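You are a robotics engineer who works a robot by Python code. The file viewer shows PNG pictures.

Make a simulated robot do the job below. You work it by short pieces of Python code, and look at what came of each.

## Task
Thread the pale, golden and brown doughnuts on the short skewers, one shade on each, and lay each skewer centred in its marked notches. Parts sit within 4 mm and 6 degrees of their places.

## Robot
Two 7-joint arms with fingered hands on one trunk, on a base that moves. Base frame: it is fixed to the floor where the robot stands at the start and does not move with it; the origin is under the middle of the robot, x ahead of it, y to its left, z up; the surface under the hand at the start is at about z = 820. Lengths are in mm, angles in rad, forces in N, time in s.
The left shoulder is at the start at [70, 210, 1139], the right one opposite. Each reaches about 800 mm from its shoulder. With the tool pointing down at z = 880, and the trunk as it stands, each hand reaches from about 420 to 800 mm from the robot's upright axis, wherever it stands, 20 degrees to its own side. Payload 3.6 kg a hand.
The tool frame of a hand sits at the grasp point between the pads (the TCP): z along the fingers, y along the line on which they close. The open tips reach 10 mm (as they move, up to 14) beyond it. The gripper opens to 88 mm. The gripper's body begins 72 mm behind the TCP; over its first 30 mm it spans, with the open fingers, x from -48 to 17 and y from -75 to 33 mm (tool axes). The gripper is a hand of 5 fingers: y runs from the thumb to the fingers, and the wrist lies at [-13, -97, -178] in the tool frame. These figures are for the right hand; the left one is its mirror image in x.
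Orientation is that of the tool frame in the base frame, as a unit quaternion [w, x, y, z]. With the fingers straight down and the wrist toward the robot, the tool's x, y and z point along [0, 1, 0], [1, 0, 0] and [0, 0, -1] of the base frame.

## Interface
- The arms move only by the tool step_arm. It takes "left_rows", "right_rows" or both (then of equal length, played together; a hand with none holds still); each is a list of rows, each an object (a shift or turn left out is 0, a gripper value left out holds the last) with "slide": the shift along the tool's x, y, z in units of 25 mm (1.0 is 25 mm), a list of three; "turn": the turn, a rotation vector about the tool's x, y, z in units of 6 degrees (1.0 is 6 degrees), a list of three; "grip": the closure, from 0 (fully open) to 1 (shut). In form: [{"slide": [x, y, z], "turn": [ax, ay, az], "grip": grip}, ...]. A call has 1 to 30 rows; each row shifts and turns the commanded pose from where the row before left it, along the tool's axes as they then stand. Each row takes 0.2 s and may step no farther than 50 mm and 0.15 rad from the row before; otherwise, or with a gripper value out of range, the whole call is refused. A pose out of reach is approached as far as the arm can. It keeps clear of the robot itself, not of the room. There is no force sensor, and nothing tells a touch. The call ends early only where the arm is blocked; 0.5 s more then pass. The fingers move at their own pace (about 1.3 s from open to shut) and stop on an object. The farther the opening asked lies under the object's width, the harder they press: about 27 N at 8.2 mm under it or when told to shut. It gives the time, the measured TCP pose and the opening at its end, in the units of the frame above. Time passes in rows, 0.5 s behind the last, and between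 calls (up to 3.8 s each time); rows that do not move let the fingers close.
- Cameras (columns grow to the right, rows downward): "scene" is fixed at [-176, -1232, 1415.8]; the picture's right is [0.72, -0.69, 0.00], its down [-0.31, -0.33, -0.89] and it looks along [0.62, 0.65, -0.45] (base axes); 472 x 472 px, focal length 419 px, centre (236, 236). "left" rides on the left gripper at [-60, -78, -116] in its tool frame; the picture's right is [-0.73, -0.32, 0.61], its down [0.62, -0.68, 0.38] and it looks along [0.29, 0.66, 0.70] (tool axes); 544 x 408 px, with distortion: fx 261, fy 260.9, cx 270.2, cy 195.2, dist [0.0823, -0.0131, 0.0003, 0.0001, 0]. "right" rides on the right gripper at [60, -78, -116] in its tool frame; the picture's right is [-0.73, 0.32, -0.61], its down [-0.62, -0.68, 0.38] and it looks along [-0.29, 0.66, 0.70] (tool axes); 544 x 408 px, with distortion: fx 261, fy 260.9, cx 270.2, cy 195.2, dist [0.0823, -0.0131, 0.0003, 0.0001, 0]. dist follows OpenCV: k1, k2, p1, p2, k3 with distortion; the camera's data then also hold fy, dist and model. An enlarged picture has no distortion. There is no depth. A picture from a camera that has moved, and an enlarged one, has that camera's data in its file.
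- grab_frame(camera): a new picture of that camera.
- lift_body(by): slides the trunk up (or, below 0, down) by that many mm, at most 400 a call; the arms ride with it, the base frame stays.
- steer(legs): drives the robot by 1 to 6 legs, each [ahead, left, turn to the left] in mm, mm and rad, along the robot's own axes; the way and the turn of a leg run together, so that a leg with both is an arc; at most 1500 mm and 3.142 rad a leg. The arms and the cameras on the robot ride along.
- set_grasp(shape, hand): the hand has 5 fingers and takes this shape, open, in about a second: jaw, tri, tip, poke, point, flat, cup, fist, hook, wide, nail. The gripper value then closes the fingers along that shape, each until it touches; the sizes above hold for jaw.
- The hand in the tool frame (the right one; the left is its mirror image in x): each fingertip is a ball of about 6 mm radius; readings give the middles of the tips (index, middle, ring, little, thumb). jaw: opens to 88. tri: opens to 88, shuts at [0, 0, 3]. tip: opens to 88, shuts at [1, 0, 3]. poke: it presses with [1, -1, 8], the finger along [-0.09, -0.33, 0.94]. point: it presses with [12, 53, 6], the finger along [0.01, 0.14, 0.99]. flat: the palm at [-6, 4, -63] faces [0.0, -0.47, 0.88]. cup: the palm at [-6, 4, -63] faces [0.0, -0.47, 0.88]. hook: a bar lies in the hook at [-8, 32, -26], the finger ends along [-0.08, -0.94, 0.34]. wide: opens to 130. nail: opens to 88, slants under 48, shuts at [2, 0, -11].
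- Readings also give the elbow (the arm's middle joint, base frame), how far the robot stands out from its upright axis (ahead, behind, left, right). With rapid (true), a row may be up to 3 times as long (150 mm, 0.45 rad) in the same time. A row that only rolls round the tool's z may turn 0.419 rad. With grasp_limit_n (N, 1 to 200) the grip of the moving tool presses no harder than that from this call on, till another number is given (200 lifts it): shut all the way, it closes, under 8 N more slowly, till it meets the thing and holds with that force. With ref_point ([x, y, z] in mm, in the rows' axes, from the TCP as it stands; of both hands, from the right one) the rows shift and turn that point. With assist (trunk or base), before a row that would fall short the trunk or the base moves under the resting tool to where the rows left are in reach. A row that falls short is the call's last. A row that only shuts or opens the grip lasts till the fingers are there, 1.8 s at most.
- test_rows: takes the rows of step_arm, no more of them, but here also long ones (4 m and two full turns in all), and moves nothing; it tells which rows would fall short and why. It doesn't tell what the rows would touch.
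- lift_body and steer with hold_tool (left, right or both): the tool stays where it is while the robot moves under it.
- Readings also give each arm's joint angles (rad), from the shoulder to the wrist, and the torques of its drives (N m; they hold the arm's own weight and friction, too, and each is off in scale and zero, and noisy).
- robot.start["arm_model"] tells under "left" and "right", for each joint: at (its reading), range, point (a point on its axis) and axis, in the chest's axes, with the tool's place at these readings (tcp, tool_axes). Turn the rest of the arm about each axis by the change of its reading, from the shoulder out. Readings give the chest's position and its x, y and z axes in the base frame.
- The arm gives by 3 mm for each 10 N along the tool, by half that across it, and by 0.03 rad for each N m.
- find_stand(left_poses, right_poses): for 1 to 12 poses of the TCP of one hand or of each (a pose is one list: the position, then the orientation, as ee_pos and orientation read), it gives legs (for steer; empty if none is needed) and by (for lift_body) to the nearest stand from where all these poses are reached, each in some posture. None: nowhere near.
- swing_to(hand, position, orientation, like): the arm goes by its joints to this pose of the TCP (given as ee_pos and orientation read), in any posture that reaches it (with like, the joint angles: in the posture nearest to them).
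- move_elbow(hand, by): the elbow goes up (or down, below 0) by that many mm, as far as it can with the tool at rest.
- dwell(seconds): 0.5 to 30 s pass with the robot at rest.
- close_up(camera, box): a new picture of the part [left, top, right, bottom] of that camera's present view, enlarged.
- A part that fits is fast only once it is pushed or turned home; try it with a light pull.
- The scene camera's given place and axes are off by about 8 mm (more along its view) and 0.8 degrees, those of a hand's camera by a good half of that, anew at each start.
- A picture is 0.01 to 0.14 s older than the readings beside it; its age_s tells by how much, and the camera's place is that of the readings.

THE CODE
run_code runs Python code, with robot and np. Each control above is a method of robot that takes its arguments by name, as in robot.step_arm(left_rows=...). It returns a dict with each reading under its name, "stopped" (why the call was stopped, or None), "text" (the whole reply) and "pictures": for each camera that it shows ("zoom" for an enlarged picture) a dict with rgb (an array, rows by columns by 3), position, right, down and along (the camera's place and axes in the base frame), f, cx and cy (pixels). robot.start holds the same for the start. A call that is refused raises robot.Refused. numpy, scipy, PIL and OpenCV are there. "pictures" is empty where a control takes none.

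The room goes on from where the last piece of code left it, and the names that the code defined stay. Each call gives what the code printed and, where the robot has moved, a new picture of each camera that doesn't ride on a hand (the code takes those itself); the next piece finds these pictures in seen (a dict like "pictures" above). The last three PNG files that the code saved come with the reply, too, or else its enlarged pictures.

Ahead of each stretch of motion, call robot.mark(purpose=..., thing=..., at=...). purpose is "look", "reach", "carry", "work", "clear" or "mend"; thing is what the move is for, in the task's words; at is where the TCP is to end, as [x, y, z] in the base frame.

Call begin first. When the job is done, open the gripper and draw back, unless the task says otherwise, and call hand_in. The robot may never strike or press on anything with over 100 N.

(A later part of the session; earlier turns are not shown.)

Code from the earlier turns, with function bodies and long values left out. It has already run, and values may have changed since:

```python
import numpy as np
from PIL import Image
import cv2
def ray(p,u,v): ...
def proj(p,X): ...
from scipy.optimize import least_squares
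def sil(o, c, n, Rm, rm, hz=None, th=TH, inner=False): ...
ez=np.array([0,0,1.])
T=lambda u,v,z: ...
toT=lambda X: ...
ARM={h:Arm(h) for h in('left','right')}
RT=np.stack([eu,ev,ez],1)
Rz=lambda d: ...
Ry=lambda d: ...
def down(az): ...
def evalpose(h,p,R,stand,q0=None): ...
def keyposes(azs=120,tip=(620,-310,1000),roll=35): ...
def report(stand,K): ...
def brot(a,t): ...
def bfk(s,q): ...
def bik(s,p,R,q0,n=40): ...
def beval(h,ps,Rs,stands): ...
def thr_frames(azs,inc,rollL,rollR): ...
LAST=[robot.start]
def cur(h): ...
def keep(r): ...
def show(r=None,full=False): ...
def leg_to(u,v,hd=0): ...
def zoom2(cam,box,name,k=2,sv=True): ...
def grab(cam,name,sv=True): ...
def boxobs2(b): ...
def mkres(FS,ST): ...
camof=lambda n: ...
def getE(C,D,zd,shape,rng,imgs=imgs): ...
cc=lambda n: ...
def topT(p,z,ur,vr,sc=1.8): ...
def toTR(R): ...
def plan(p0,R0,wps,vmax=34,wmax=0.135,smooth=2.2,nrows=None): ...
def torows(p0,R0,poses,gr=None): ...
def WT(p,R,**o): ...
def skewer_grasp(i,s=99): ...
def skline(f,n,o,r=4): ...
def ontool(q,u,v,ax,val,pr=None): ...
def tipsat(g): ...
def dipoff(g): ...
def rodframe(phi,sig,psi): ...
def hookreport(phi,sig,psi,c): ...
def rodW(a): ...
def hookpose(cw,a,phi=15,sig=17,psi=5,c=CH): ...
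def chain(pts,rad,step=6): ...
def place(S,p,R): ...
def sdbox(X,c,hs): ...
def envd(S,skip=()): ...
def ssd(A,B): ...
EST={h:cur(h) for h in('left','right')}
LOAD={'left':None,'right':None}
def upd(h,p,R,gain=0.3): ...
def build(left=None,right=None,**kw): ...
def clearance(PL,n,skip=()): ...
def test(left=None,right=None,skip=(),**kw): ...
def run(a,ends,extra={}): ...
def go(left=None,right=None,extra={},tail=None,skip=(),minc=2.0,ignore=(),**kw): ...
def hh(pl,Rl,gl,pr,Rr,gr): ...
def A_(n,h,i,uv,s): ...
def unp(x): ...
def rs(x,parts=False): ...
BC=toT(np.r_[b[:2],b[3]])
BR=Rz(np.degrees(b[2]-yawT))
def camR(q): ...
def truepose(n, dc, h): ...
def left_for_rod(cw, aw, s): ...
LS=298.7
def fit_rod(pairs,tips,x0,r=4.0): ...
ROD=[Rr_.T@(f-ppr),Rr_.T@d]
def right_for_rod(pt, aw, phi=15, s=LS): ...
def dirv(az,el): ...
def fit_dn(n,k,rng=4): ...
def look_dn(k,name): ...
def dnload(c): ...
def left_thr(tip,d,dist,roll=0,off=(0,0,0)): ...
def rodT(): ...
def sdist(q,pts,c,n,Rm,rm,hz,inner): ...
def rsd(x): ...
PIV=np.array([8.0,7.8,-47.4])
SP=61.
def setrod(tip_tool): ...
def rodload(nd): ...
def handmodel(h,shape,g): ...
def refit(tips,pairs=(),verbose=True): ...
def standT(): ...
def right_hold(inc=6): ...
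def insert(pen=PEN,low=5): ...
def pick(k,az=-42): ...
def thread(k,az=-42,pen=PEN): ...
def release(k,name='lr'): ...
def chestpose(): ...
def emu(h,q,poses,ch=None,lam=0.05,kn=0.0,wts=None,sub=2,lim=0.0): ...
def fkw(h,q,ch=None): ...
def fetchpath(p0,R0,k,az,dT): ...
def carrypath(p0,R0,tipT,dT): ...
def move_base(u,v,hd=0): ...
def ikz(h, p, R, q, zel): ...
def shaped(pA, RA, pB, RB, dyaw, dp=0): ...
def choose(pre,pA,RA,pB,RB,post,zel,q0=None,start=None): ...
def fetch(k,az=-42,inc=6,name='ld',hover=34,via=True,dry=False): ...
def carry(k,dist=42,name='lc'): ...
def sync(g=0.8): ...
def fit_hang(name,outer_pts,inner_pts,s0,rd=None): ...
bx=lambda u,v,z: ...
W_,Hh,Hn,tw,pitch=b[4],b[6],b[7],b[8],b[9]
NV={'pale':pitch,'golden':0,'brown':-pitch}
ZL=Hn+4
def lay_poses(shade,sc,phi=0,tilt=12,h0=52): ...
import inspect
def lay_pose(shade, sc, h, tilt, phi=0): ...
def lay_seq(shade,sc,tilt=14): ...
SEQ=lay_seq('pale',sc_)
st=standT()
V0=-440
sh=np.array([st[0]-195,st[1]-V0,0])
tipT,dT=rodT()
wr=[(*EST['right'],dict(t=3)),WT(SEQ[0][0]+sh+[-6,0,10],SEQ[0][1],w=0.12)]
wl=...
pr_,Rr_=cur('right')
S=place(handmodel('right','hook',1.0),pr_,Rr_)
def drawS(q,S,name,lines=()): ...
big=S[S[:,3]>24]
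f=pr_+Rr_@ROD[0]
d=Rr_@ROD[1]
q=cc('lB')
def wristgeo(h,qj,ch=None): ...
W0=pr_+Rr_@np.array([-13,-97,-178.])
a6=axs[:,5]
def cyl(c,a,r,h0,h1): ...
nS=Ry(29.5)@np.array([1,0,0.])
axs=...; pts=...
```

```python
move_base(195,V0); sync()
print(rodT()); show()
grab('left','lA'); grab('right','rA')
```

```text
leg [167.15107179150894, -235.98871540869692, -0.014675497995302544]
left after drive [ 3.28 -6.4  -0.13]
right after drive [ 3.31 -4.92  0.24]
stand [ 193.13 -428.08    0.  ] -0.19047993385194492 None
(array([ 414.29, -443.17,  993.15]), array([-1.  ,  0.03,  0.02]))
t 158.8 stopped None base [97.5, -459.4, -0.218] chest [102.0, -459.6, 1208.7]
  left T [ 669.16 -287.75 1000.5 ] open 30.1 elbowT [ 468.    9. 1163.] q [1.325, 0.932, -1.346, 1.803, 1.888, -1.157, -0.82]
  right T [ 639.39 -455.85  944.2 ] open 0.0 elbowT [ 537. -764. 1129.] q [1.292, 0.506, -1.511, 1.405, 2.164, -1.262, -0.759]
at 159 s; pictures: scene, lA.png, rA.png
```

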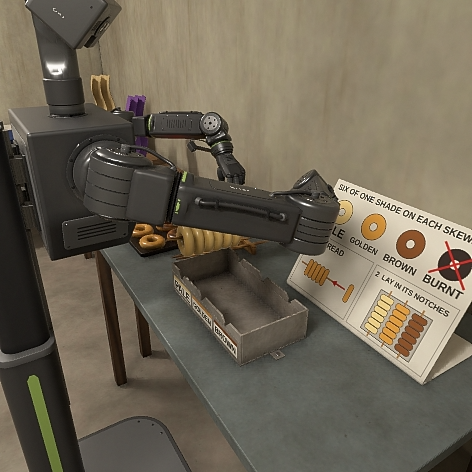

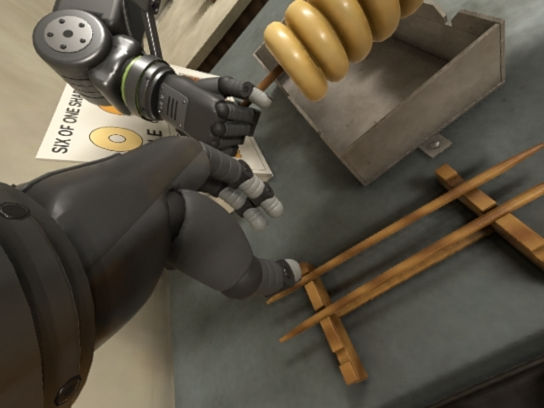

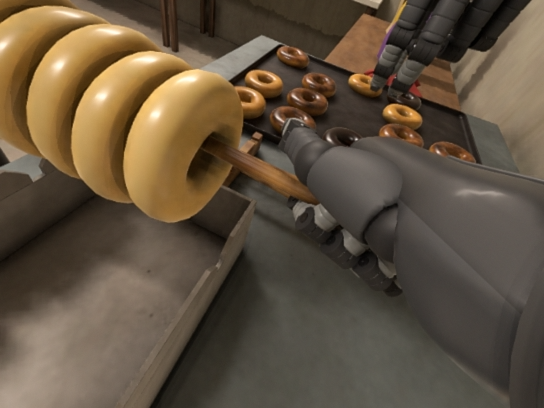

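```python
def boxlines():
    L=[]
    def seg(a,b): t=np.linspace(0,1,12)[:,None]; return T(*a)*(1-t)+T(*b)*t
    for du,dv in((W_/2,164.4),):
        c=[bx(du,dv,Hh),bx(du,-dv,Hh),bx(-du,-dv,Hh),bx(-du,dv,Hh)]
        L+=[seg(c[i],c[(i+1)%4]) for i in range(4)]
    for v in NV.values():
        for u in (W_/2-3.06,-W_/2+3.06):
            L.append(np.array([T(*bx(u,v+a,z)) for a,z in((-16,Hh),(-5,Hn+9),(-5,Hn),(5,Hn),(5,Hn+9),(16,Hh))]))
    return L
def rodlines(q):
    pr_,Rr_=cur('right'); f=pr_+Rr_@ROD[0]; d=Rr_@ROD[1]; return skline(f+90*d,f+LS*d,q['position'])
zoom2('left',[240,0,544,228],'lB',k=2,sv=False); q=cc('lB'); drawS(q,[],'a',lines=boxlines()+rodlines(q))
zoom2('right',[0,60,330,307],'rB',k=2,sv=False); q=cc('rB'); drawS(q,[],'b',lines=boxlines()+rodlines(q))
zoom2('scene',[140,200,280,340],'sB',k=2,sv=False); q=cc('sB'); drawS(q,[],'c',lines=boxlines()+rodlines(q))
```

```text
at 159 s; pictures: a.png, b.png, c.png
```

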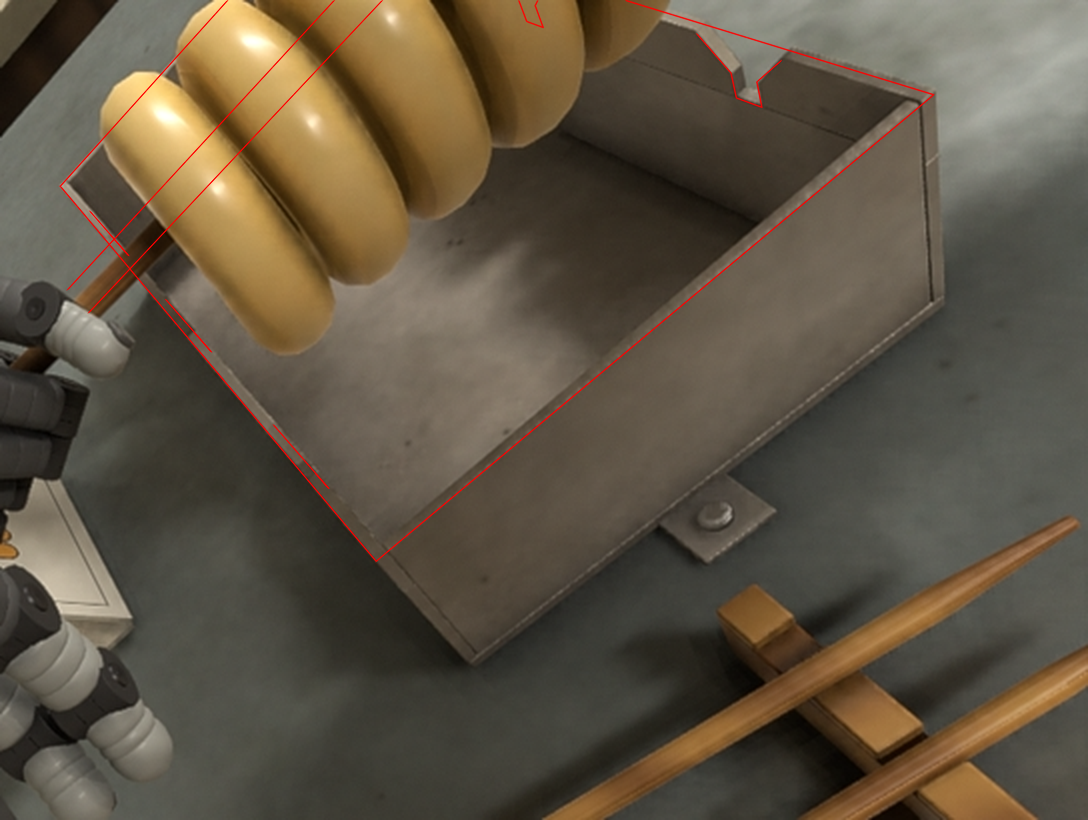

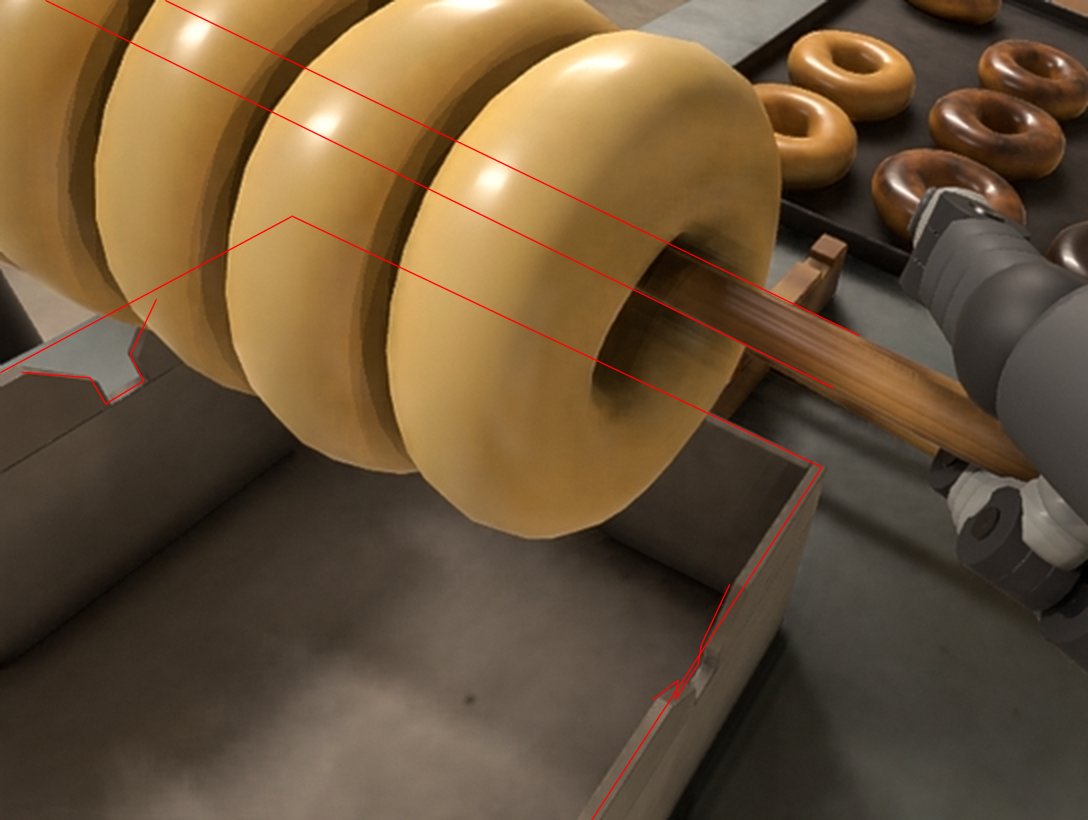

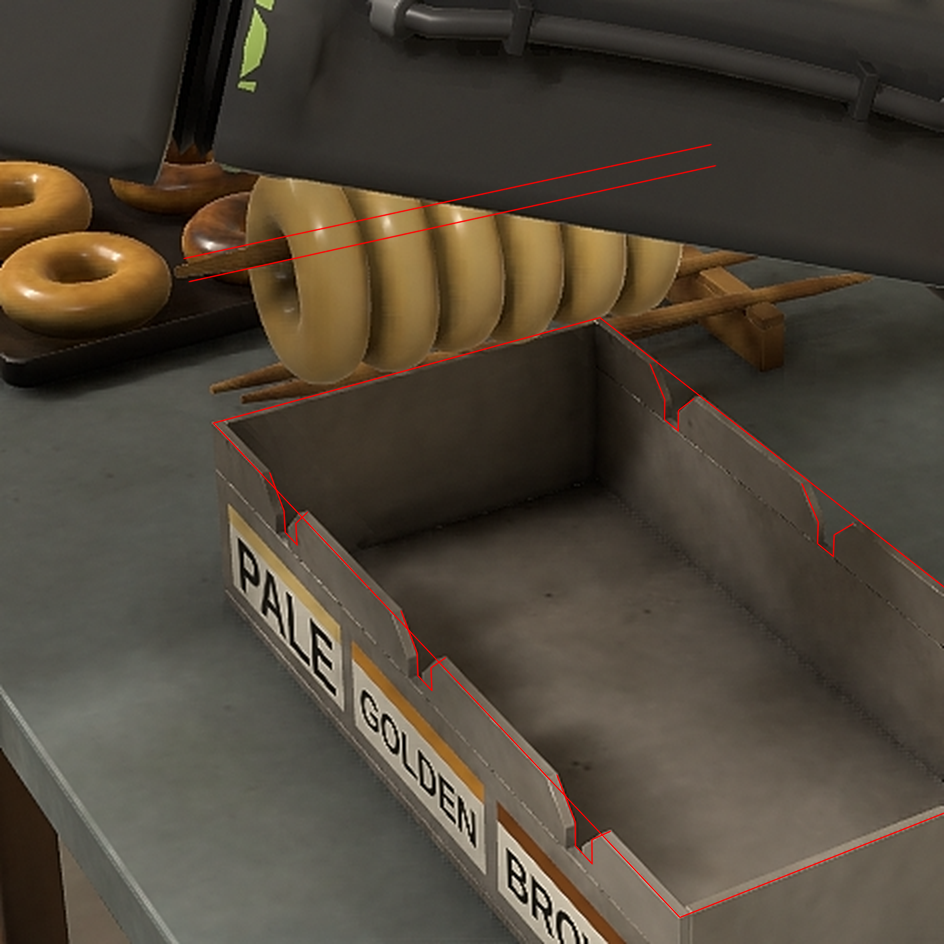

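```python
zoom2('left',[235,55,315,115],'lz',k=1); zoom2('right',[180,110,320,215],'rz',k=1); zoom2('scene',[155,215,205,265],'sz',k=1)
```

```text
at 159 s; pictures: lz.png, rz.png, sz.png
```

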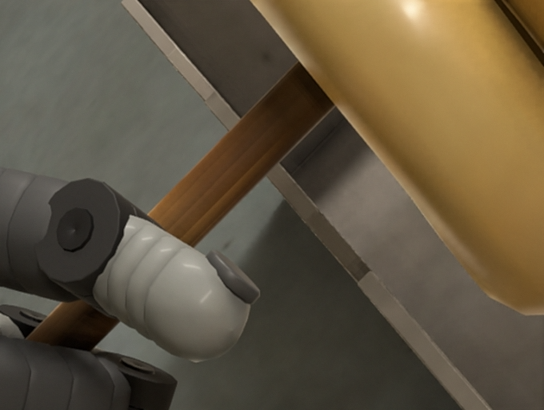

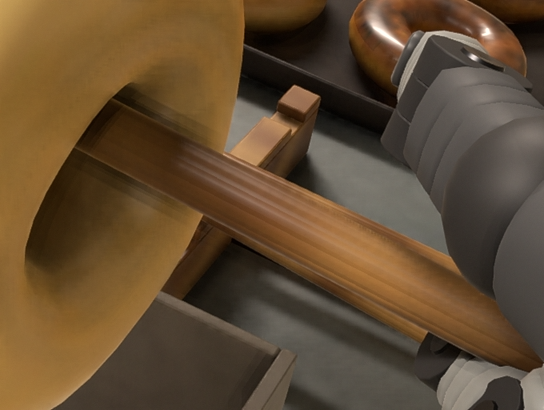

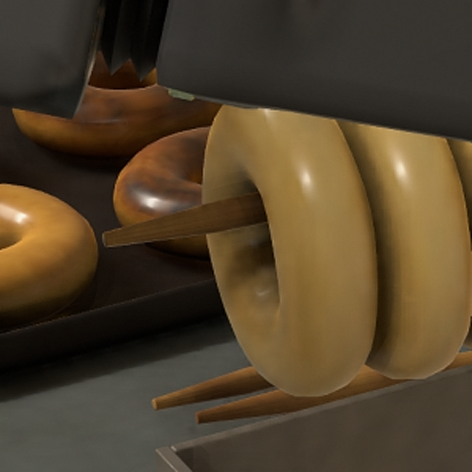

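```python
ql,qr,qs=cc('lz'),cc('rz'),cc('sz')
pairs=[(ql,(297,63),(334,106)),(ql,(152,211),(194,248)),(ql,(58,306),(95,348)),(qr,(120,100),(80,149)),(qr,(430,247),(400,329)),(qs,(255,194),(262,221))]
pr_,Rr_=cur('right'); f0=toT(pr_+Rr_@ROD[0])
x,(f,d),res=fit_rod(pairs,[(qs,105,238,LS)],[*f0,179,1]); print(x,res.round(1)); print('model',f0,rodT())
print('tip',toT(f+LS*d),'pivot',toT(f+SP*d),'model pivot',toT(pr_+Rr_@(ROD[0]+SP*ROD[1])))
print('tool',Rr_.T@(f-pr_),Rr_.T@d,ROD)
print(toT(cur('left')[0]-EST['left'][0]),toT(cur('right')[0]-EST['right'][0]))
```

```text
[ 713.38 -453.99  986.5   176.09    0.31] [ 0.2 -0.7 -0.2 -0.4 -0.3 -0.  -0.4 -0.4  0.1  3.9  0.4 -1.8  0.2 -0.1  0. ]
model [ 713.32 -452.02  987.85] (array([ 414.29, -443.17,  993.15]), array([-1.  ,  0.03,  0.02]))
tip [ 415.38 -433.62  988.14] pivot [ 652.52 -449.83  986.84] model pivot [ 652.35 -450.38  989.  ]
tool [-45.76  -0.66 -71.92] [0.88 0.13 0.46] [array([-45.23,   1.37, -73.06]), array([0.89, 0.09, 0.45])]
[ 0.45 -1.31 -0.12] [ 0.47 -0.27  0.14]
at 159 s; pictures: none, as the robot has not moved
```

```python
ROD_old=[ROD[0].copy(),ROD[1].copy()]
refit([('sz',105,238)],[('lz',(297,63),(334,106)),('lz',(152,211),(194,248)),('rz',(120,100),(80,149))])
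th=np.linspace(0,2*np.pi,73)
def stacklines(q,ss):
    pr_,Rr_=cur('right'); f=pr_+Rr_@ROD[0]; d=Rr_@ROD[1]; W=rodW(d); L=[]
    for s in ss: L.append(sil(q['position'],f+W@np.array([s,0,8.5]),d,26.3,13.3,12,th))
    return L
ss=np.linspace(128.5,255.3,6)
for n,o in(('lB','a'),('rB','b'),('sB','c')):
    q=cc(n); drawS(q,[],o,lines=rodlines(q)+stacklines(q,ss))
```

```text
tip moved (tool) [-4.56 11.03  5.21] pivot [  6.73   7.4  -45.24] slant 28.2 yaw 8.5 s at pivot 59.7 res 1.44 tipT [ 415.25 -431.76  986.94] elev -0.1
at 159 s; pictures: a.png, b.png, c.png
```

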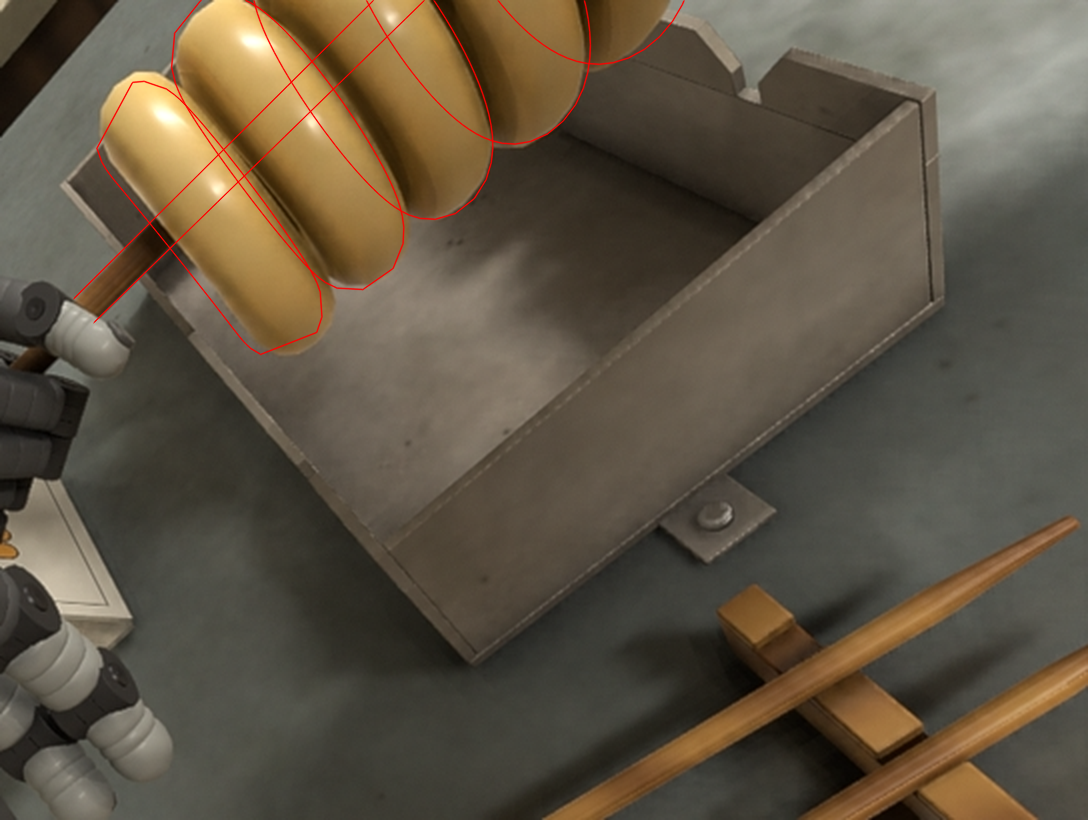

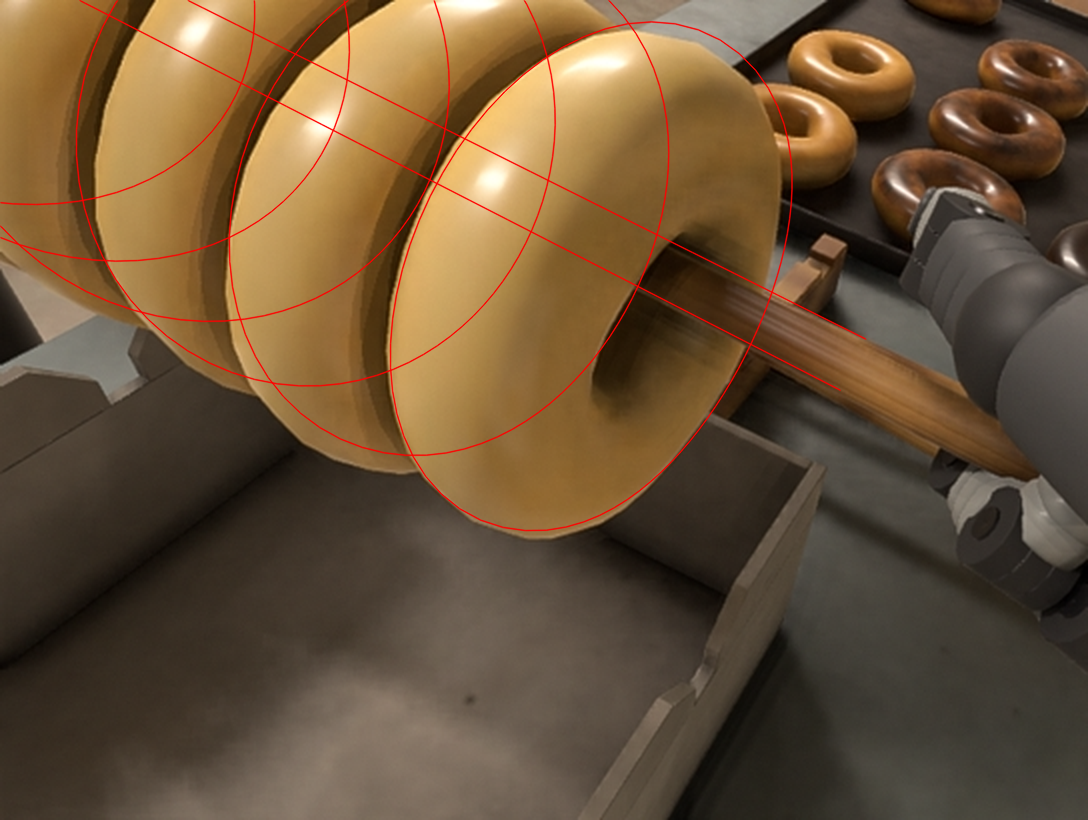

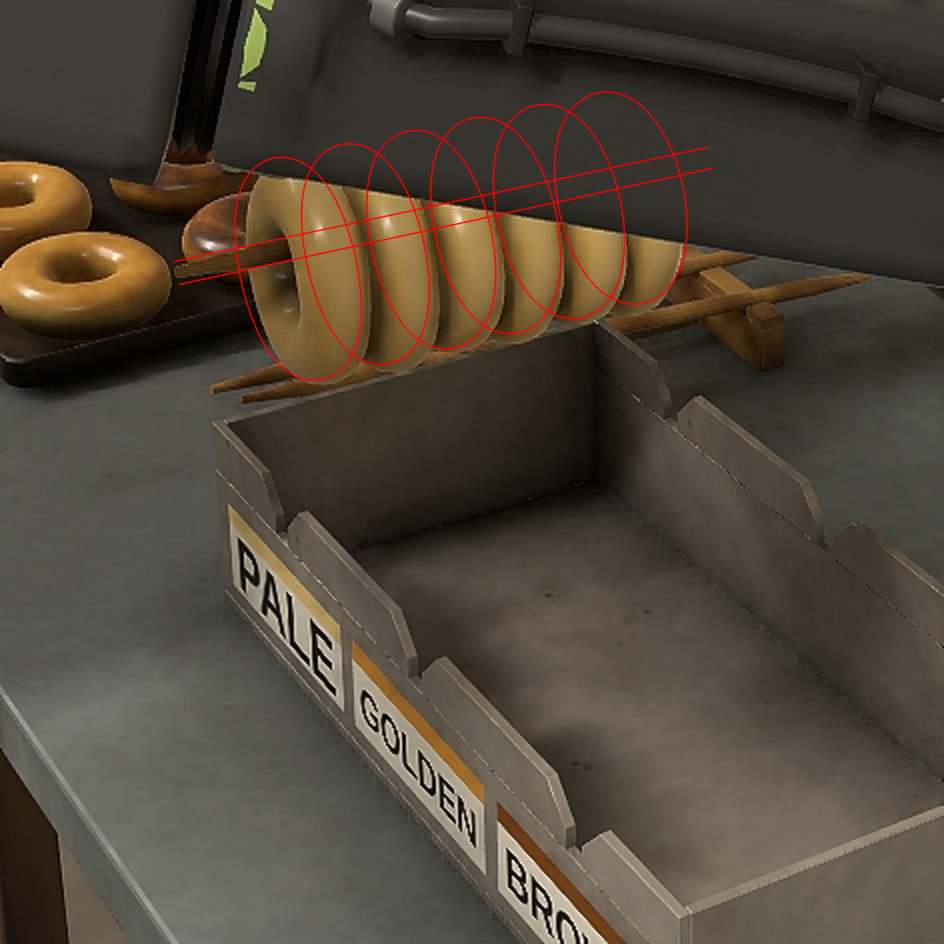

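```python
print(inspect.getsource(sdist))
def fit_stack(obs,pairs,tips,ss0,verbose=True):
    pr_,Rr_=cur('right'); Q={n:cc(n) for n in set([o[0] for o in obs]+[p[0] for p in pairs]+[t[0] for t in tips])}
    g0=ROD[0]+SP*ROD[1]; t0=ROD[0]+LS*ROD[1]
    def geo(x):
        g=pr_+Rr_@x[:3]; t=pr_+Rr_@x[3:6]; d=(t-g)/np.linalg.norm(t-g); return t-LS*d,d
    def rs(x):
        f,d=geo(x); W=rodW(d); o=list((x[:3]-PIV)/1.5)+[(np.linalg.norm(x[3:6]-x[:3])-(LS-59))/1.5]; D=x[6:].reshape(6,4)
        for n,i,pts in obs:
            c=f+W@np.array([D[i,0],0,8.5+0.3*D[i,1]]); nn=W@np.array([1,D[i,2],D[i,3]])
            o+=list(sdist(Q[n],np.array(pts,float),c,nn,26.3+0.65*D[i,1],13.3+0.35*D[i,1],12,False)/1.0)
        o+=list(D[:,1]/1.0)+list(D[:,2]/.06)+list(D[:,3]/.06)+list((np.diff(D[:,0])-25.2)/1.5)
        for n,u,v in tips:
            c,w=ray(Q[n],u,v); o+=list(np.cross(f+LS*d-c,w)/1.0)
        for n,*uvs in pairs:
            ds=[]
            for uv in uvs:
                c,w=ray(Q[n],*uv); nn=np.cross(d,w); nn/=np.linalg.norm(nn); ds.append((c-f)@nn)
            o.append(np.mean(ds)/0.8)
        return np.array(o)
    x0=np.r_[g0,t0,np.c_[ss0,np.zeros((6,3))].ravel()]; hs=np.r_[[.2]*6,[.2,.2,.005,.005]*6]
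    s=least_squares(rs,x0,jac=lambda x:np.stack([(rs(x+h)-rs(x-h))/(2*h.sum()) for h in np.diag(hs)],1),max_nfev=12)
    f,d=geo(s.x); D=s.x[6:].reshape(6,4)
    print('tail',toT(f),'tip',toT(f+LS*d),'rms',np.sqrt(np.mean(s.fun**2)).round(2),np.abs(s.fun).max().round(1)); print(np.c_[D[:,:2],np.degrees(D[:,2:])].round(1))
    return Rr_.T@(f-pr_),Rr_.T@d,D
obs=[('rB',0,[(390,350),(400,270),(450,150),(540,60),(640,32),(740,70),(778,150),(770,290),(700,425),(620,512),(535,540),(450,498),(405,425)]),
('rB',1,[(228,280),(245,180),(300,80),(385,5),(245,380),(300,440),(385,472)]),('rB',2,[(96,190),(105,100),(140,10),(120,290),(165,345),(235,390)]),
('lB',0,[(100,120),(115,85),(145,72),(180,95),(130,188),(245,330),(285,355),(325,335),(333,300)]),('lB',1,[(177,48),(195,12),(360,285),(400,260),(410,225)]),('lB',2,[(430,219),(470,200),(490,160)]),('lB',3,[(515,147),(560,125),(583,80)]),('lB',4,[(600,70),(640,45),(668,10)]),
('sB',5,[(247,230),(255,190),(258,300),(290,365),(325,384),(360,355),(371,290),(360,230)]),('sB',4,[(400,373),(430,340),(438,290)]),('sB',3,[(497,320),(502,270)]),('sB',2,[(555,310),(563,265)]),('sB',1,[(595,317),(620,290),(626,250)]),('sB',0,[(645,308),(675,280),(684,248)])]
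fT,dTl,D=fit_stack(obs,[('lz',(297,63),(334,106)),('lz',(152,211),(194,248)),('rz',(120,100),(80,149))],[('sz',105,238)],ss)
print(fT,dTl,ROD_old)
```

```text
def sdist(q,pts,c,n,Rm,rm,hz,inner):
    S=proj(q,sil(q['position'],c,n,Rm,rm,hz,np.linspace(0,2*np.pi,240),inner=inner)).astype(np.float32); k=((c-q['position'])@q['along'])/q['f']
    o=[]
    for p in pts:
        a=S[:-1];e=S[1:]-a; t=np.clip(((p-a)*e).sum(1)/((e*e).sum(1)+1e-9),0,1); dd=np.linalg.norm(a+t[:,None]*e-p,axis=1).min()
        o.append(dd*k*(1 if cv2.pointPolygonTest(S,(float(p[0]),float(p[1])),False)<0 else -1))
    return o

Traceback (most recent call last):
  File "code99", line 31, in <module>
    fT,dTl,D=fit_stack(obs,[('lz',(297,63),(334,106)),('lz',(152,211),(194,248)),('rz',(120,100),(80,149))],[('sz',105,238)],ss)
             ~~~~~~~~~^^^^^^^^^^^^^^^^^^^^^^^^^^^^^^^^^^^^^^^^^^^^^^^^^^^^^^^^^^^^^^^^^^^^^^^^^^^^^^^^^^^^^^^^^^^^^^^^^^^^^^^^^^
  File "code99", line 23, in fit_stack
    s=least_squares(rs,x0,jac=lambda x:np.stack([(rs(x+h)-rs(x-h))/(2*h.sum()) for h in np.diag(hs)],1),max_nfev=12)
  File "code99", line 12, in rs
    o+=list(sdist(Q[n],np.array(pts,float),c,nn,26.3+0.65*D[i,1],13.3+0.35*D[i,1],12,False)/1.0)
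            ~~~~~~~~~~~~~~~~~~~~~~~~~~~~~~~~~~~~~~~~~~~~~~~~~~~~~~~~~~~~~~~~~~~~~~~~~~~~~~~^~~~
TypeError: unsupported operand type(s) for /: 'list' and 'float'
at 159 s; pictures: none, as the robot has not moved
```

```python
_sd=sdist
def sdist(*a): return np.array(_sd(*a))
fT,dTl,D=fit_stack(obs,[('lz',(297,63),(334,106)),('lz',(152,211),(194,248)),('rz',(120,100),(80,149))],[('sz',105,238)],ss)
print(fT,dTl,ROD_old)
```

```text
tail [ 713.1  -451.76  986.42] tip [ 414.81 -435.95  986.41] rms 0.86 2.6
[[128.9   0.3  -0.2   0.3]
 [152.9   0.6   0.5  -4.2]
 [177.1  -0.3  -1.2  -2.9]
 [202.4   0.3  -0.5  -0.5]
 [226.8   0.2   0.9  -0.2]
 [251.2  -0.4   1.9  -0.8]]
[-45.72   1.57 -71.69] [0.88 0.11 0.47] [array([-45.23,   1.37, -73.06]), array([0.89, 0.09, 0.45])]
at 159 s; pictures: none, as the robot has not moved
```

```python
ROD[0],ROD[1]=fT,dTl; sc_=190.05
def stackload(ss):
    f,d=ROD; L=chain([f+100*d,f+270*d,f+LS*d],[4,4,2],5)
    dn_=EST['right'][1].T@(-ez); dn_-=d*(dn_@d); dn_/=np.linalg.norm(dn_); e2=np.cross(d,dn_)
    for s in ss:
        c=f+s*d+8.5*dn_; L+=[[*(c+27*(np.cos(t)*dn_+np.sin(t)*e2)),12.5] for t in np.linspace(0,2*np.pi,20,endpoint=False)]
    return np.array(L)
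LOAD['right']=stackload(D[:,0])
SEQ=lay_seq('pale',sc_)
for p,R in SEQ:
    S=place(handmodel('right','hook',1.0),RT@p,RT@R); print(p,{k:round(v,1) for k,v in envd(S).items() if v<70})
go(right=[WT(*SEQ[0],v=14,w=.04),WT(*SEQ[1],v=12,w=.04)],minc=1)
print(rodT())
zoom2('left',[240,0,544,228],'lB',k=2,sv=False); q=cc('lB'); drawS(q,[],'a',lines=rodlines(q))
zoom2('right',[0,60,330,307],'rB',k=2,sv=False); q=cc('rB'); drawS(q,[],'b',lines=rodlines(q))
zoom2('scene',[140,200,280,340],'sB',k=2,sv=False); q=cc('sB'); drawS(q,[],'c',lines=rodlines(q))
```

```text
[ 642.07 -456.55  936.76] {'box': np.float64(67.8), 'sign': np.float64(33.0)}
[ 645.5  -456.59  903.77] {'box': np.float64(43.2), 'sign': np.float64(29.4)}
[ 649.68 -456.64  889.82] {'box': np.float64(30.6), 'sign': np.float64(50.2)}
[ 654.4  -456.69  838.46] {'table': np.float64(30.0), 'box': np.float64(3.8), 'sign': np.float64(20.8)}
clear {'right-sign': (29.4, 6), 'rightL-box': (6.2, 6)}
right rows 7 err [ 0.41 -0.09 -0.57] deg [-0.03 -0.03  0.08] open 0.0 elbow [ 539. -753. 1122.] q [1.274, 0.478, -1.592, 1.342, 2.162, -1.196, -0.909] tq [15.55, -0.51, 6.63, 1.35, 0.89, -0.04, 0.24]
(array([ 418.01, -446.68,  930.07]), array([-1.  ,  0.01, -0.07]))
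at 161 s; pictures: scene, a.png, b.png, c.png
```

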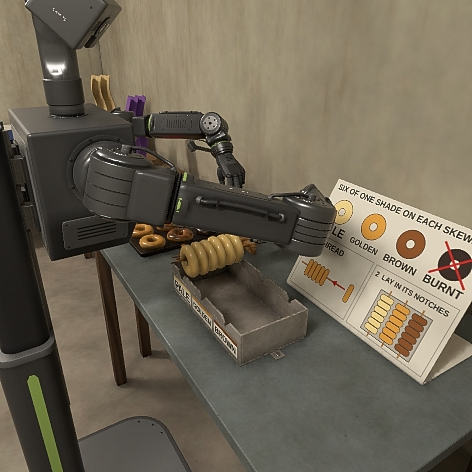

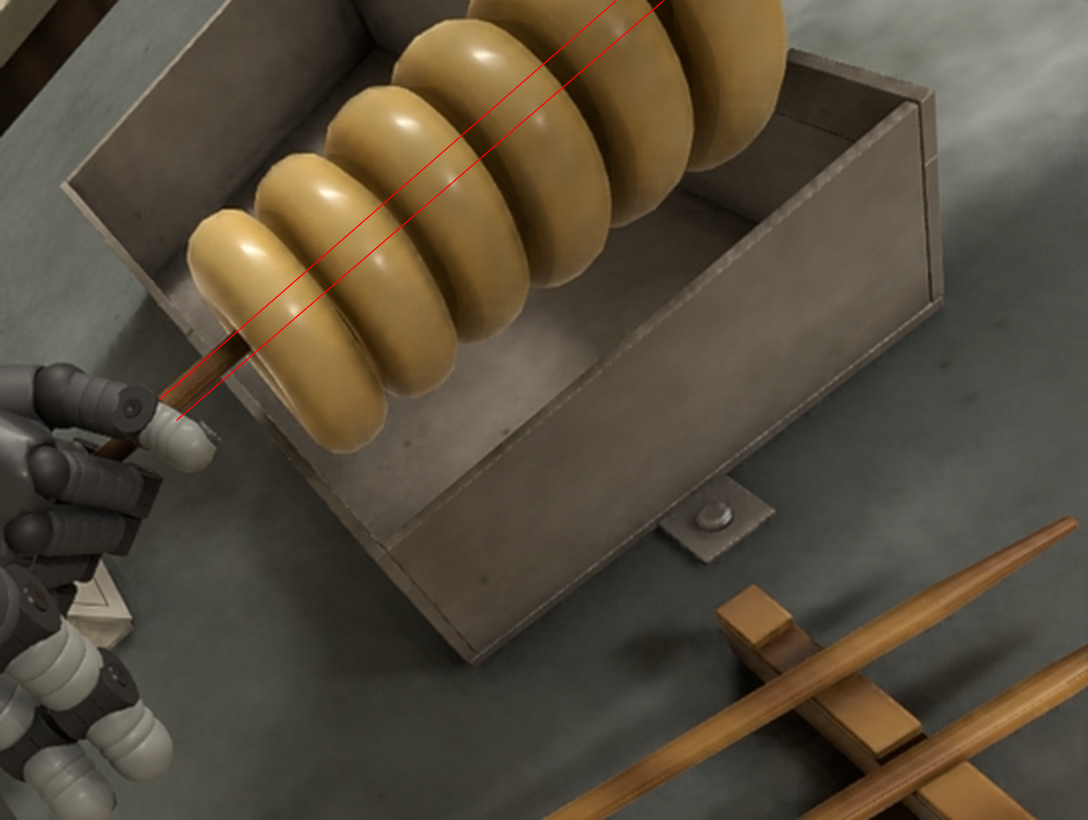

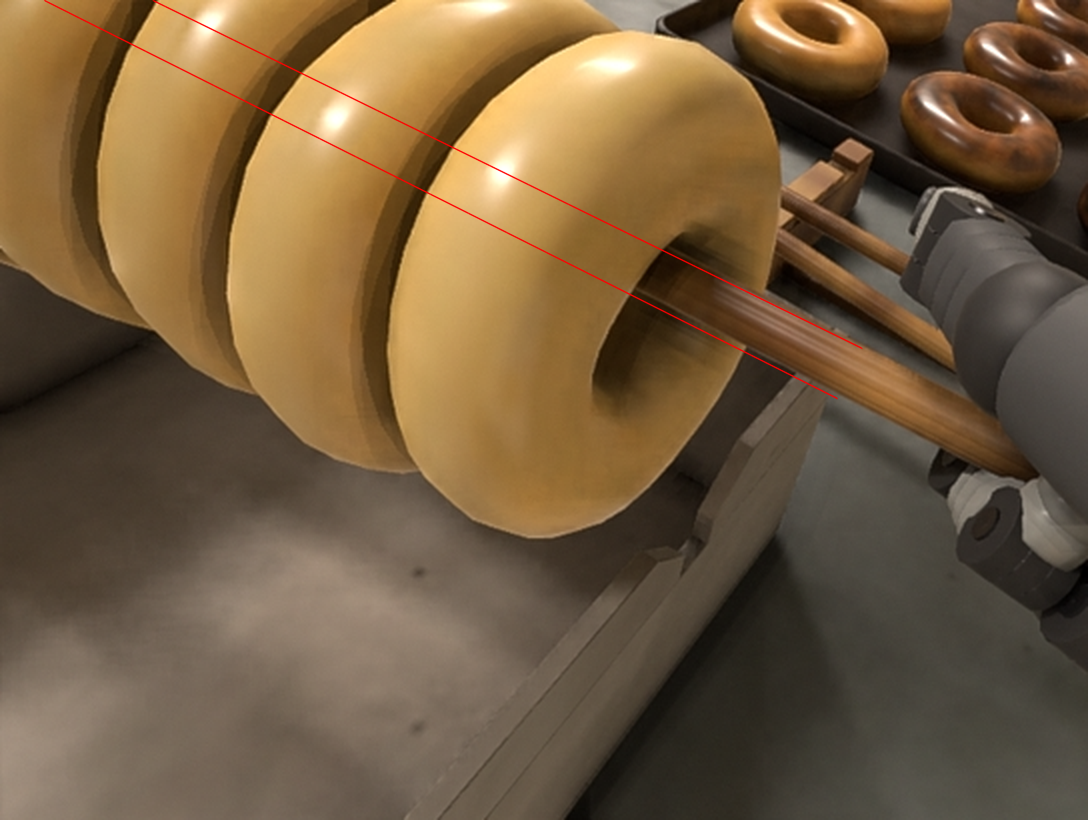

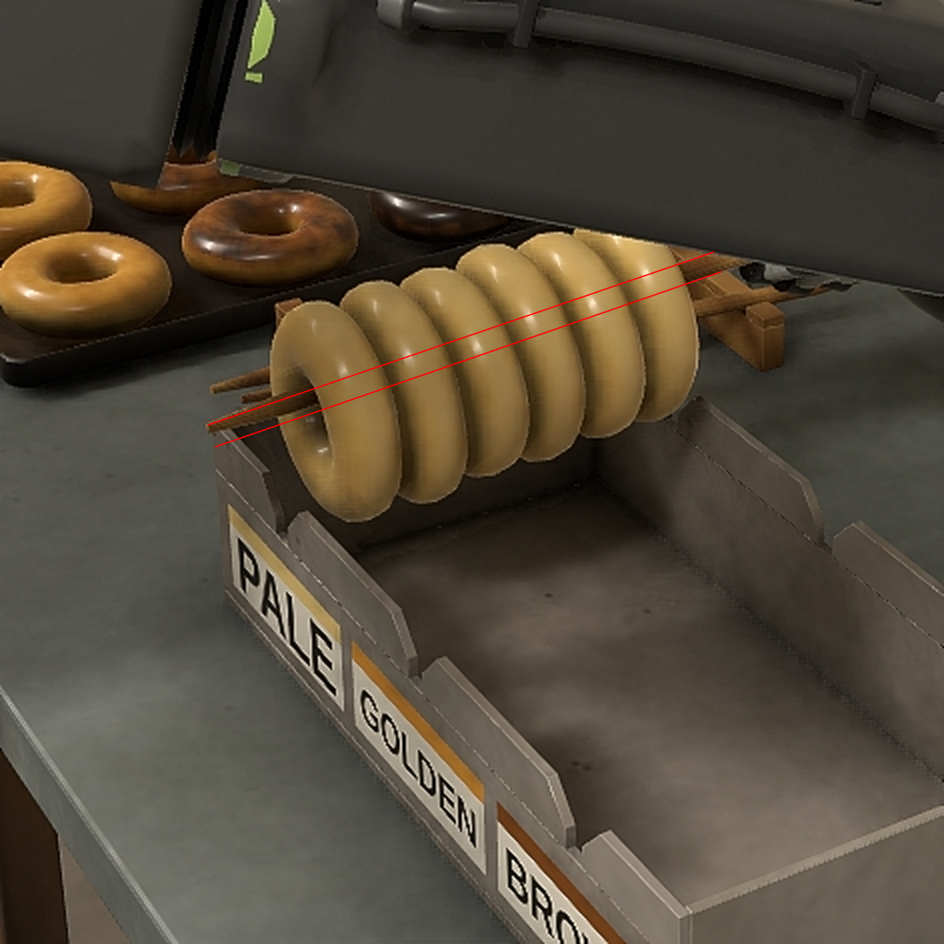

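```python
def boxd(S):
    Y=(S[:,:3]@RT-BC)@BR
    return np.minimum.reduce([sdbox(Y,np.array([s*81.7,0,38.2]),np.array([1.6,164.4,38.2])) for s in (1,-1)]+[sdbox(Y,np.array([0,s*162.8,38.2]),np.array([83.3,1.6,38.2])) for s in (1,-1)])-S[:,3],Y
p,R=SEQ[3]
for g in (1.0,0.8,0.6,0.4,0.2,0.0):
    M=handmodel('right','hook',g); S=place(M,RT@p,RT@R); dd,Y=boxd(S); i=np.argsort(dd)[:2]
    print(g,dd[i].round(1),M[i].round(1).tolist(),Y[i].round(1).tolist(),'table',round(envd(S)['table'],1))
print(LAST[0]['right_fingertips'])
```

```text
1.0 [3.8 4.3] [[39.0, 42.0, -36.0, 7.0], [39.5, 35.0, -41.0, 8.0]] [[94.1, 134.0, 62.1], [95.6, 127.0, 66.9]] table 30.0
0.8 [3.8 4.3] [[39.0, 42.0, -36.0, 7.0], [39.5, 35.0, -41.0, 8.0]] [[94.1, 134.0, 62.1], [95.6, 127.0, 66.9]] table 29.7
0.6 [3.8 4.3] [[39.0, 42.0, -36.0, 7.0], [39.5, 35.0, -41.0, 8.0]] [[94.1, 134.0, 62.1], [95.6, 127.0, 66.9]] table 26.0
0.4 [3.8 4.3] [[39.0, 42.0, -36.0, 7.0], [39.5, 35.0, -41.0, 8.0]] [[94.1, 134.0, 62.1], [95.6, 127.0, 66.9]] table 22.7
0.2 [3.8 4.3] [[39.0, 42.0, -36.0, 7.0], [39.5, 35.0, -41.0, 8.0]] [[94.1, 134.0, 62.1], [95.6, 127.0, 66.9]] table 19.7
0.0 [3.8 4.3] [[39.0, 42.0, -36.0, 7.0], [39.5, 35.0, -41.0, 8.0]] [[94.1, 134.0, 62.1], [95.6, 127.0, 66.9]] table 15.1
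[[6.6, -0.5, -53.5], [-7.9, -2.0, -58.0], [-22.8, -3.9, -63.4], [-36.7, -3.8, -61.2], [32.6, 44.0, -36.4]]
at 161 s; pictures: none, as the robot has not moved
```

```python
def yawed(pose_,deg):
    p,R=pose_; piv=p+R@PIV; R2=Rz(deg)@R; return piv-R2@PIV,R2
Cc=yawed(SEQ[2],0.5); Dd=yawed(SEQ[3],0.5)
Cc=(Cc[0]+[1,0,0],Cc[1]); Dd=(Dd[0]+[2,0,0],Dd[1]); mid=((Cc[0]+Dd[0])/2+[1.3,0,0],Cc[1])
go(right=[WT(*Cc,v=12,w=.045),WT(*mid,v=12),WT(*Dd,v=8)],ignore=('rightL-box','rightL-table'))
zoom2('left',[240,0,544,228],'lB',k=2); zoom2('right',[0,60,330,307],'rB',k=2); zoom2('scene',[140,200,280,340],'sB',k=2)
```

```text
clear {'right-box': (4.6, 8), 'right-sign': (18.3, 11), 'rightL-table': (-29.2, 10), 'rightL-box': (-7.1, 11)}
right rows 12 err [ 1.12 -0.91 -0.06] deg [ 0.04  0.41 -0.35] open 0.0 elbow [ 532. -751. 1097.] q [1.189, 0.468, -1.628, 1.323, 2.03, -1.026, -1.025] tq [14.47, 0.87, 5.69, 1.71, 0.13, -0.03, -0.16]
at 164 s; pictures: scene, lB.png, rB.png, sB.png
```

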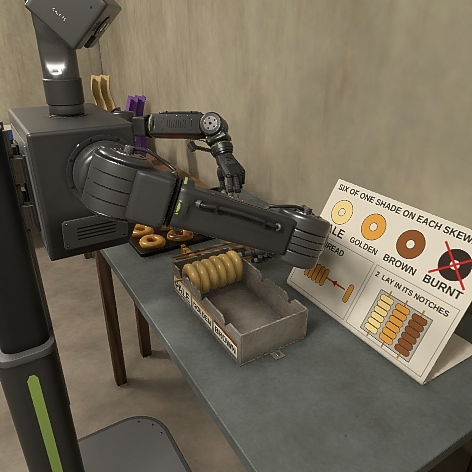

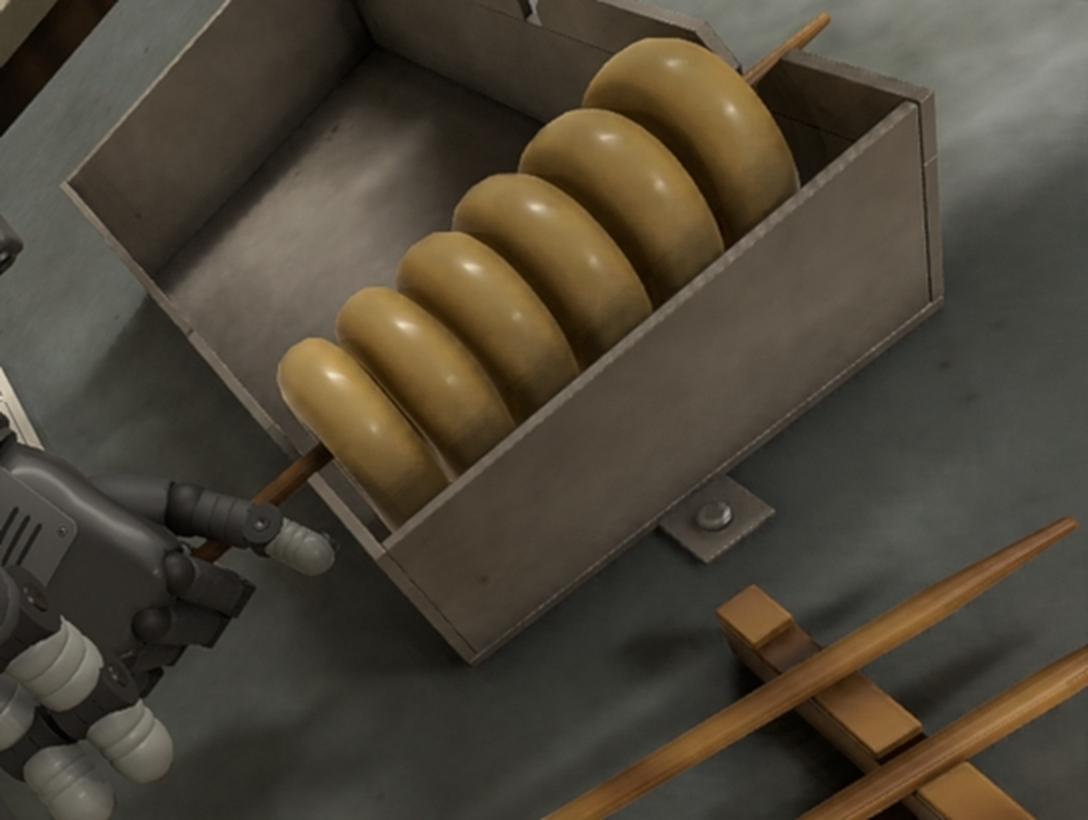

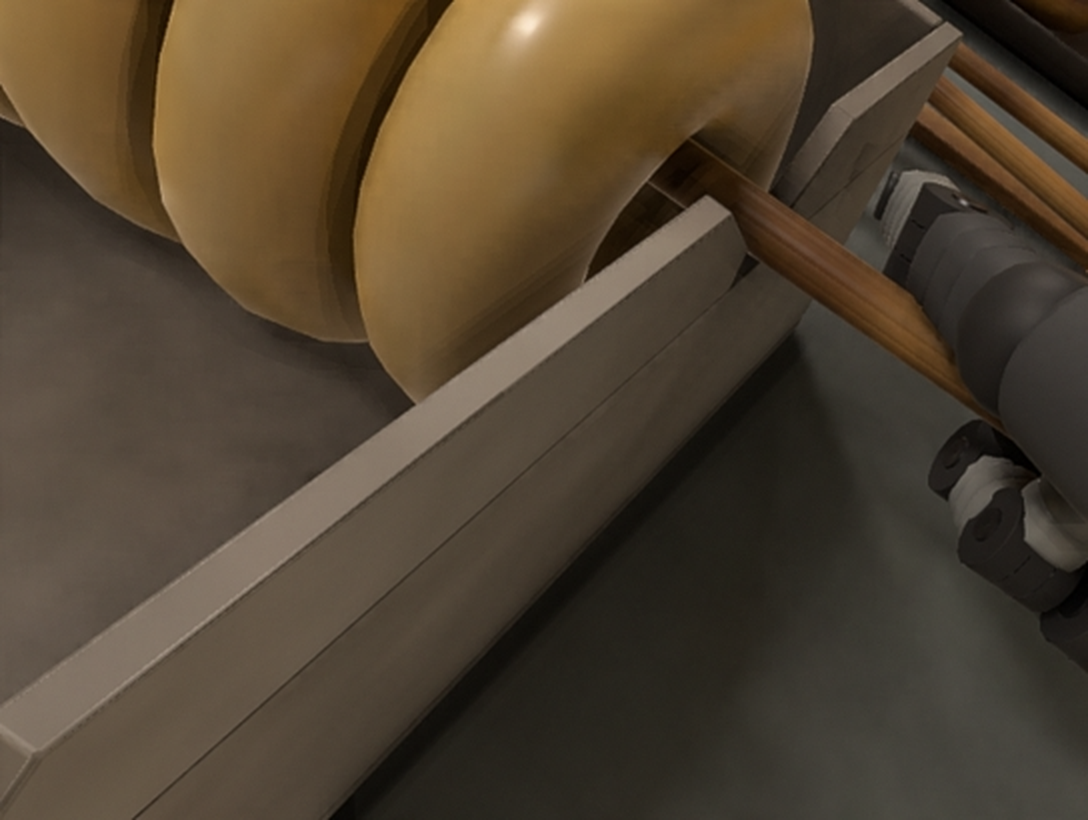

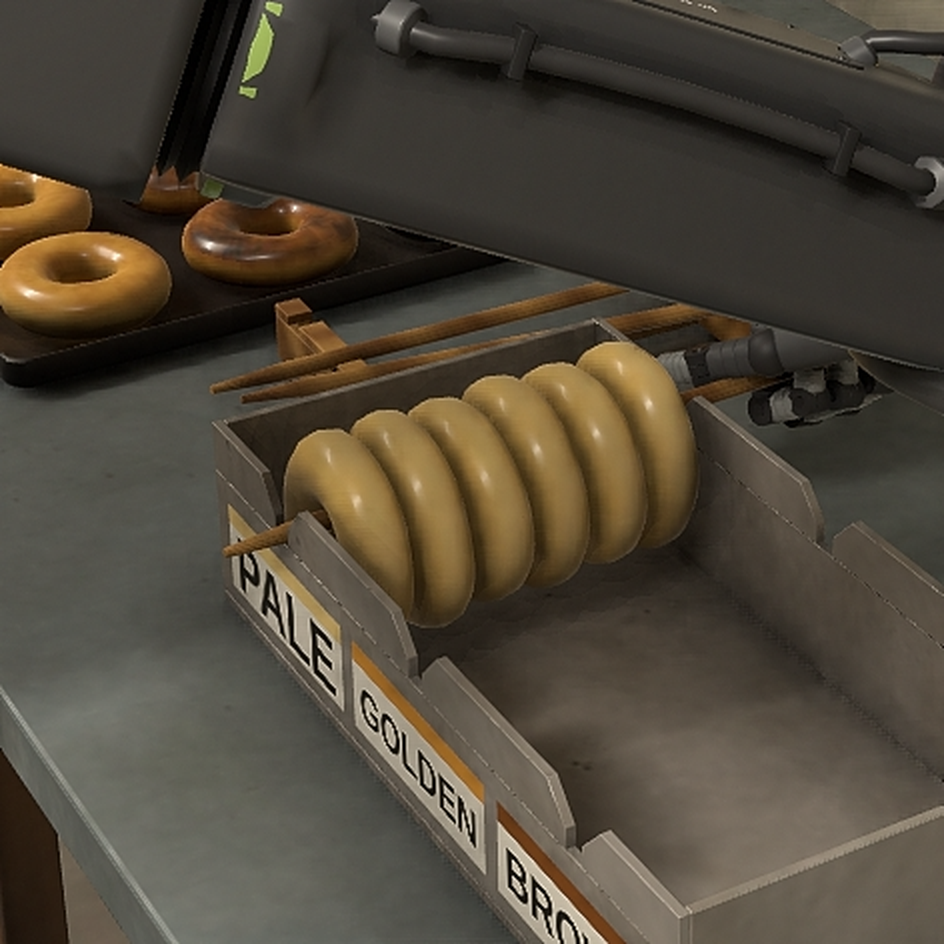

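```python
def toB(X): return (toT(X)-BC)@BR
ql,qr,qs=cc('lB'),cc('rB'),cc('sB')
x,(f,d),res=fit_rod([(qr,(880,272),(845,318)),(qr,(770,193),(745,243)),(ql,(290,466),(302,483))],[(qs,224,553,LS),(ql,828,17,LS)],[716,-450,885,179,0]); print(x,res.round(1))
for s in (0,61,108,272,LS): print(s,toB(f+s*d))
print('ZL',ZL,NV['pale'])
pr_,Rr_=cur('right'); print('tool',Rr_.T@(f-pr_),Rr_.T@d, Rr_.T@(f+61*d-pr_))
print(LAST[0]['right_fingertips']); print([tipsat(g).round(0).tolist() for g in (1,.75,.5,.25,0)])
```

```text
[ 717.92 -448.93  892.62  179.79   -2.06] [ 0.4 -0.6 -0.4 -1.1  0.1 -1.7 -0.2 -0.1 -0.2  0.1  0.2 -0.2]
0 [191.65 105.82  70.81]
61 [130.69 105.35  68.62]
108 [ 83.73 104.98  66.93]
272 [-80.16 103.7   61.03]
298.7 [-106.84  103.49   60.07]
ZL 61.04882704580497 104.76725026480136
tool [-45.88   3.39 -67.37] [0.95 0.12 0.28] [ 12.22  10.59 -50.25]
[[6.6, -0.5, -53.5], [-7.9, -2.0, -58.0], [-22.8, -3.9, -63.4], [-36.7, -3.8, -61.2], [38.7, 42.6, -36.3]]
[[[6.0, 1.0, -46.0], [-8.0, 2.0, -44.0], [-23.0, 0.0, -46.0], [-38.0, -2.0, -53.0]], [[6.0, 4.0, -36.0], [-8.0, 5.0, -34.0], [-23.0, 3.0, -36.0], [-37.0, -0.0, -45.0]], [[6.0, 10.0, -27.0], [-8.0, 11.0, -24.0], [-23.0, 8.0, -27.0], [-37.0, 4.0, -38.0]], [[6.0, 18.0, -19.0], [-9.0, 20.0, -15.0], [-23.0, 16.0, -19.0], [-38.0, 11.0, -31.0]], [[7.0, 29.0, -12.0], [-9.0, 33.0, -6.0], [-24.0, 27.0, -13.0], [-40.0, 21.0, -24.0]]]
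at 164 s; pictures: none, as the robot has not moved
```

```python
p,R=EST['right']; LOAD['right']=None
robot.mark(purpose='carry',thing='skewer with the pale doughnuts',at=(p-5.5*ez).tolist())
go(right=[(p-5.5*ez+T(-0.5,0,0),R,dict(v=5))],tail={'right':[{'slide':[0,0,0]},{'grip':0.0}]},minc=1.5)
print(LAST[0]['right_fingertips'])
zoom2('left',[200,0,544,258],'lB',k=2); zoom2('right',[100,60,400,285],'rB',k=2); zoom2('scene',[140,200,290,350],'sB',k=2)
```

```text
clear {'right-table': (24.4, 3), 'right-box': (5.5, 3), 'right-sign': (15.5, 3)}
right rows 6 err [-0.59 -0.02  0.16] deg [0.23 0.07 0.2 ] open 40.2 elbow [ 530. -749. 1096.] q [1.178, 0.464, -1.627, 1.316, 2.023, -1.019, -1.035] tq [13.55, 0.82, 5.01, 1.16, 0.11, -0.09, -0.01]
[[7.1, 27.9, -13.9], [-7.9, 31.4, -9.1], [-23.8, 26.4, -12.8], [-39.4, 17.6, -24.8], [41.5, 41.6, -35.4]]
at 167 s; pictures: scene, lB.png, rB.png, sB.png
```

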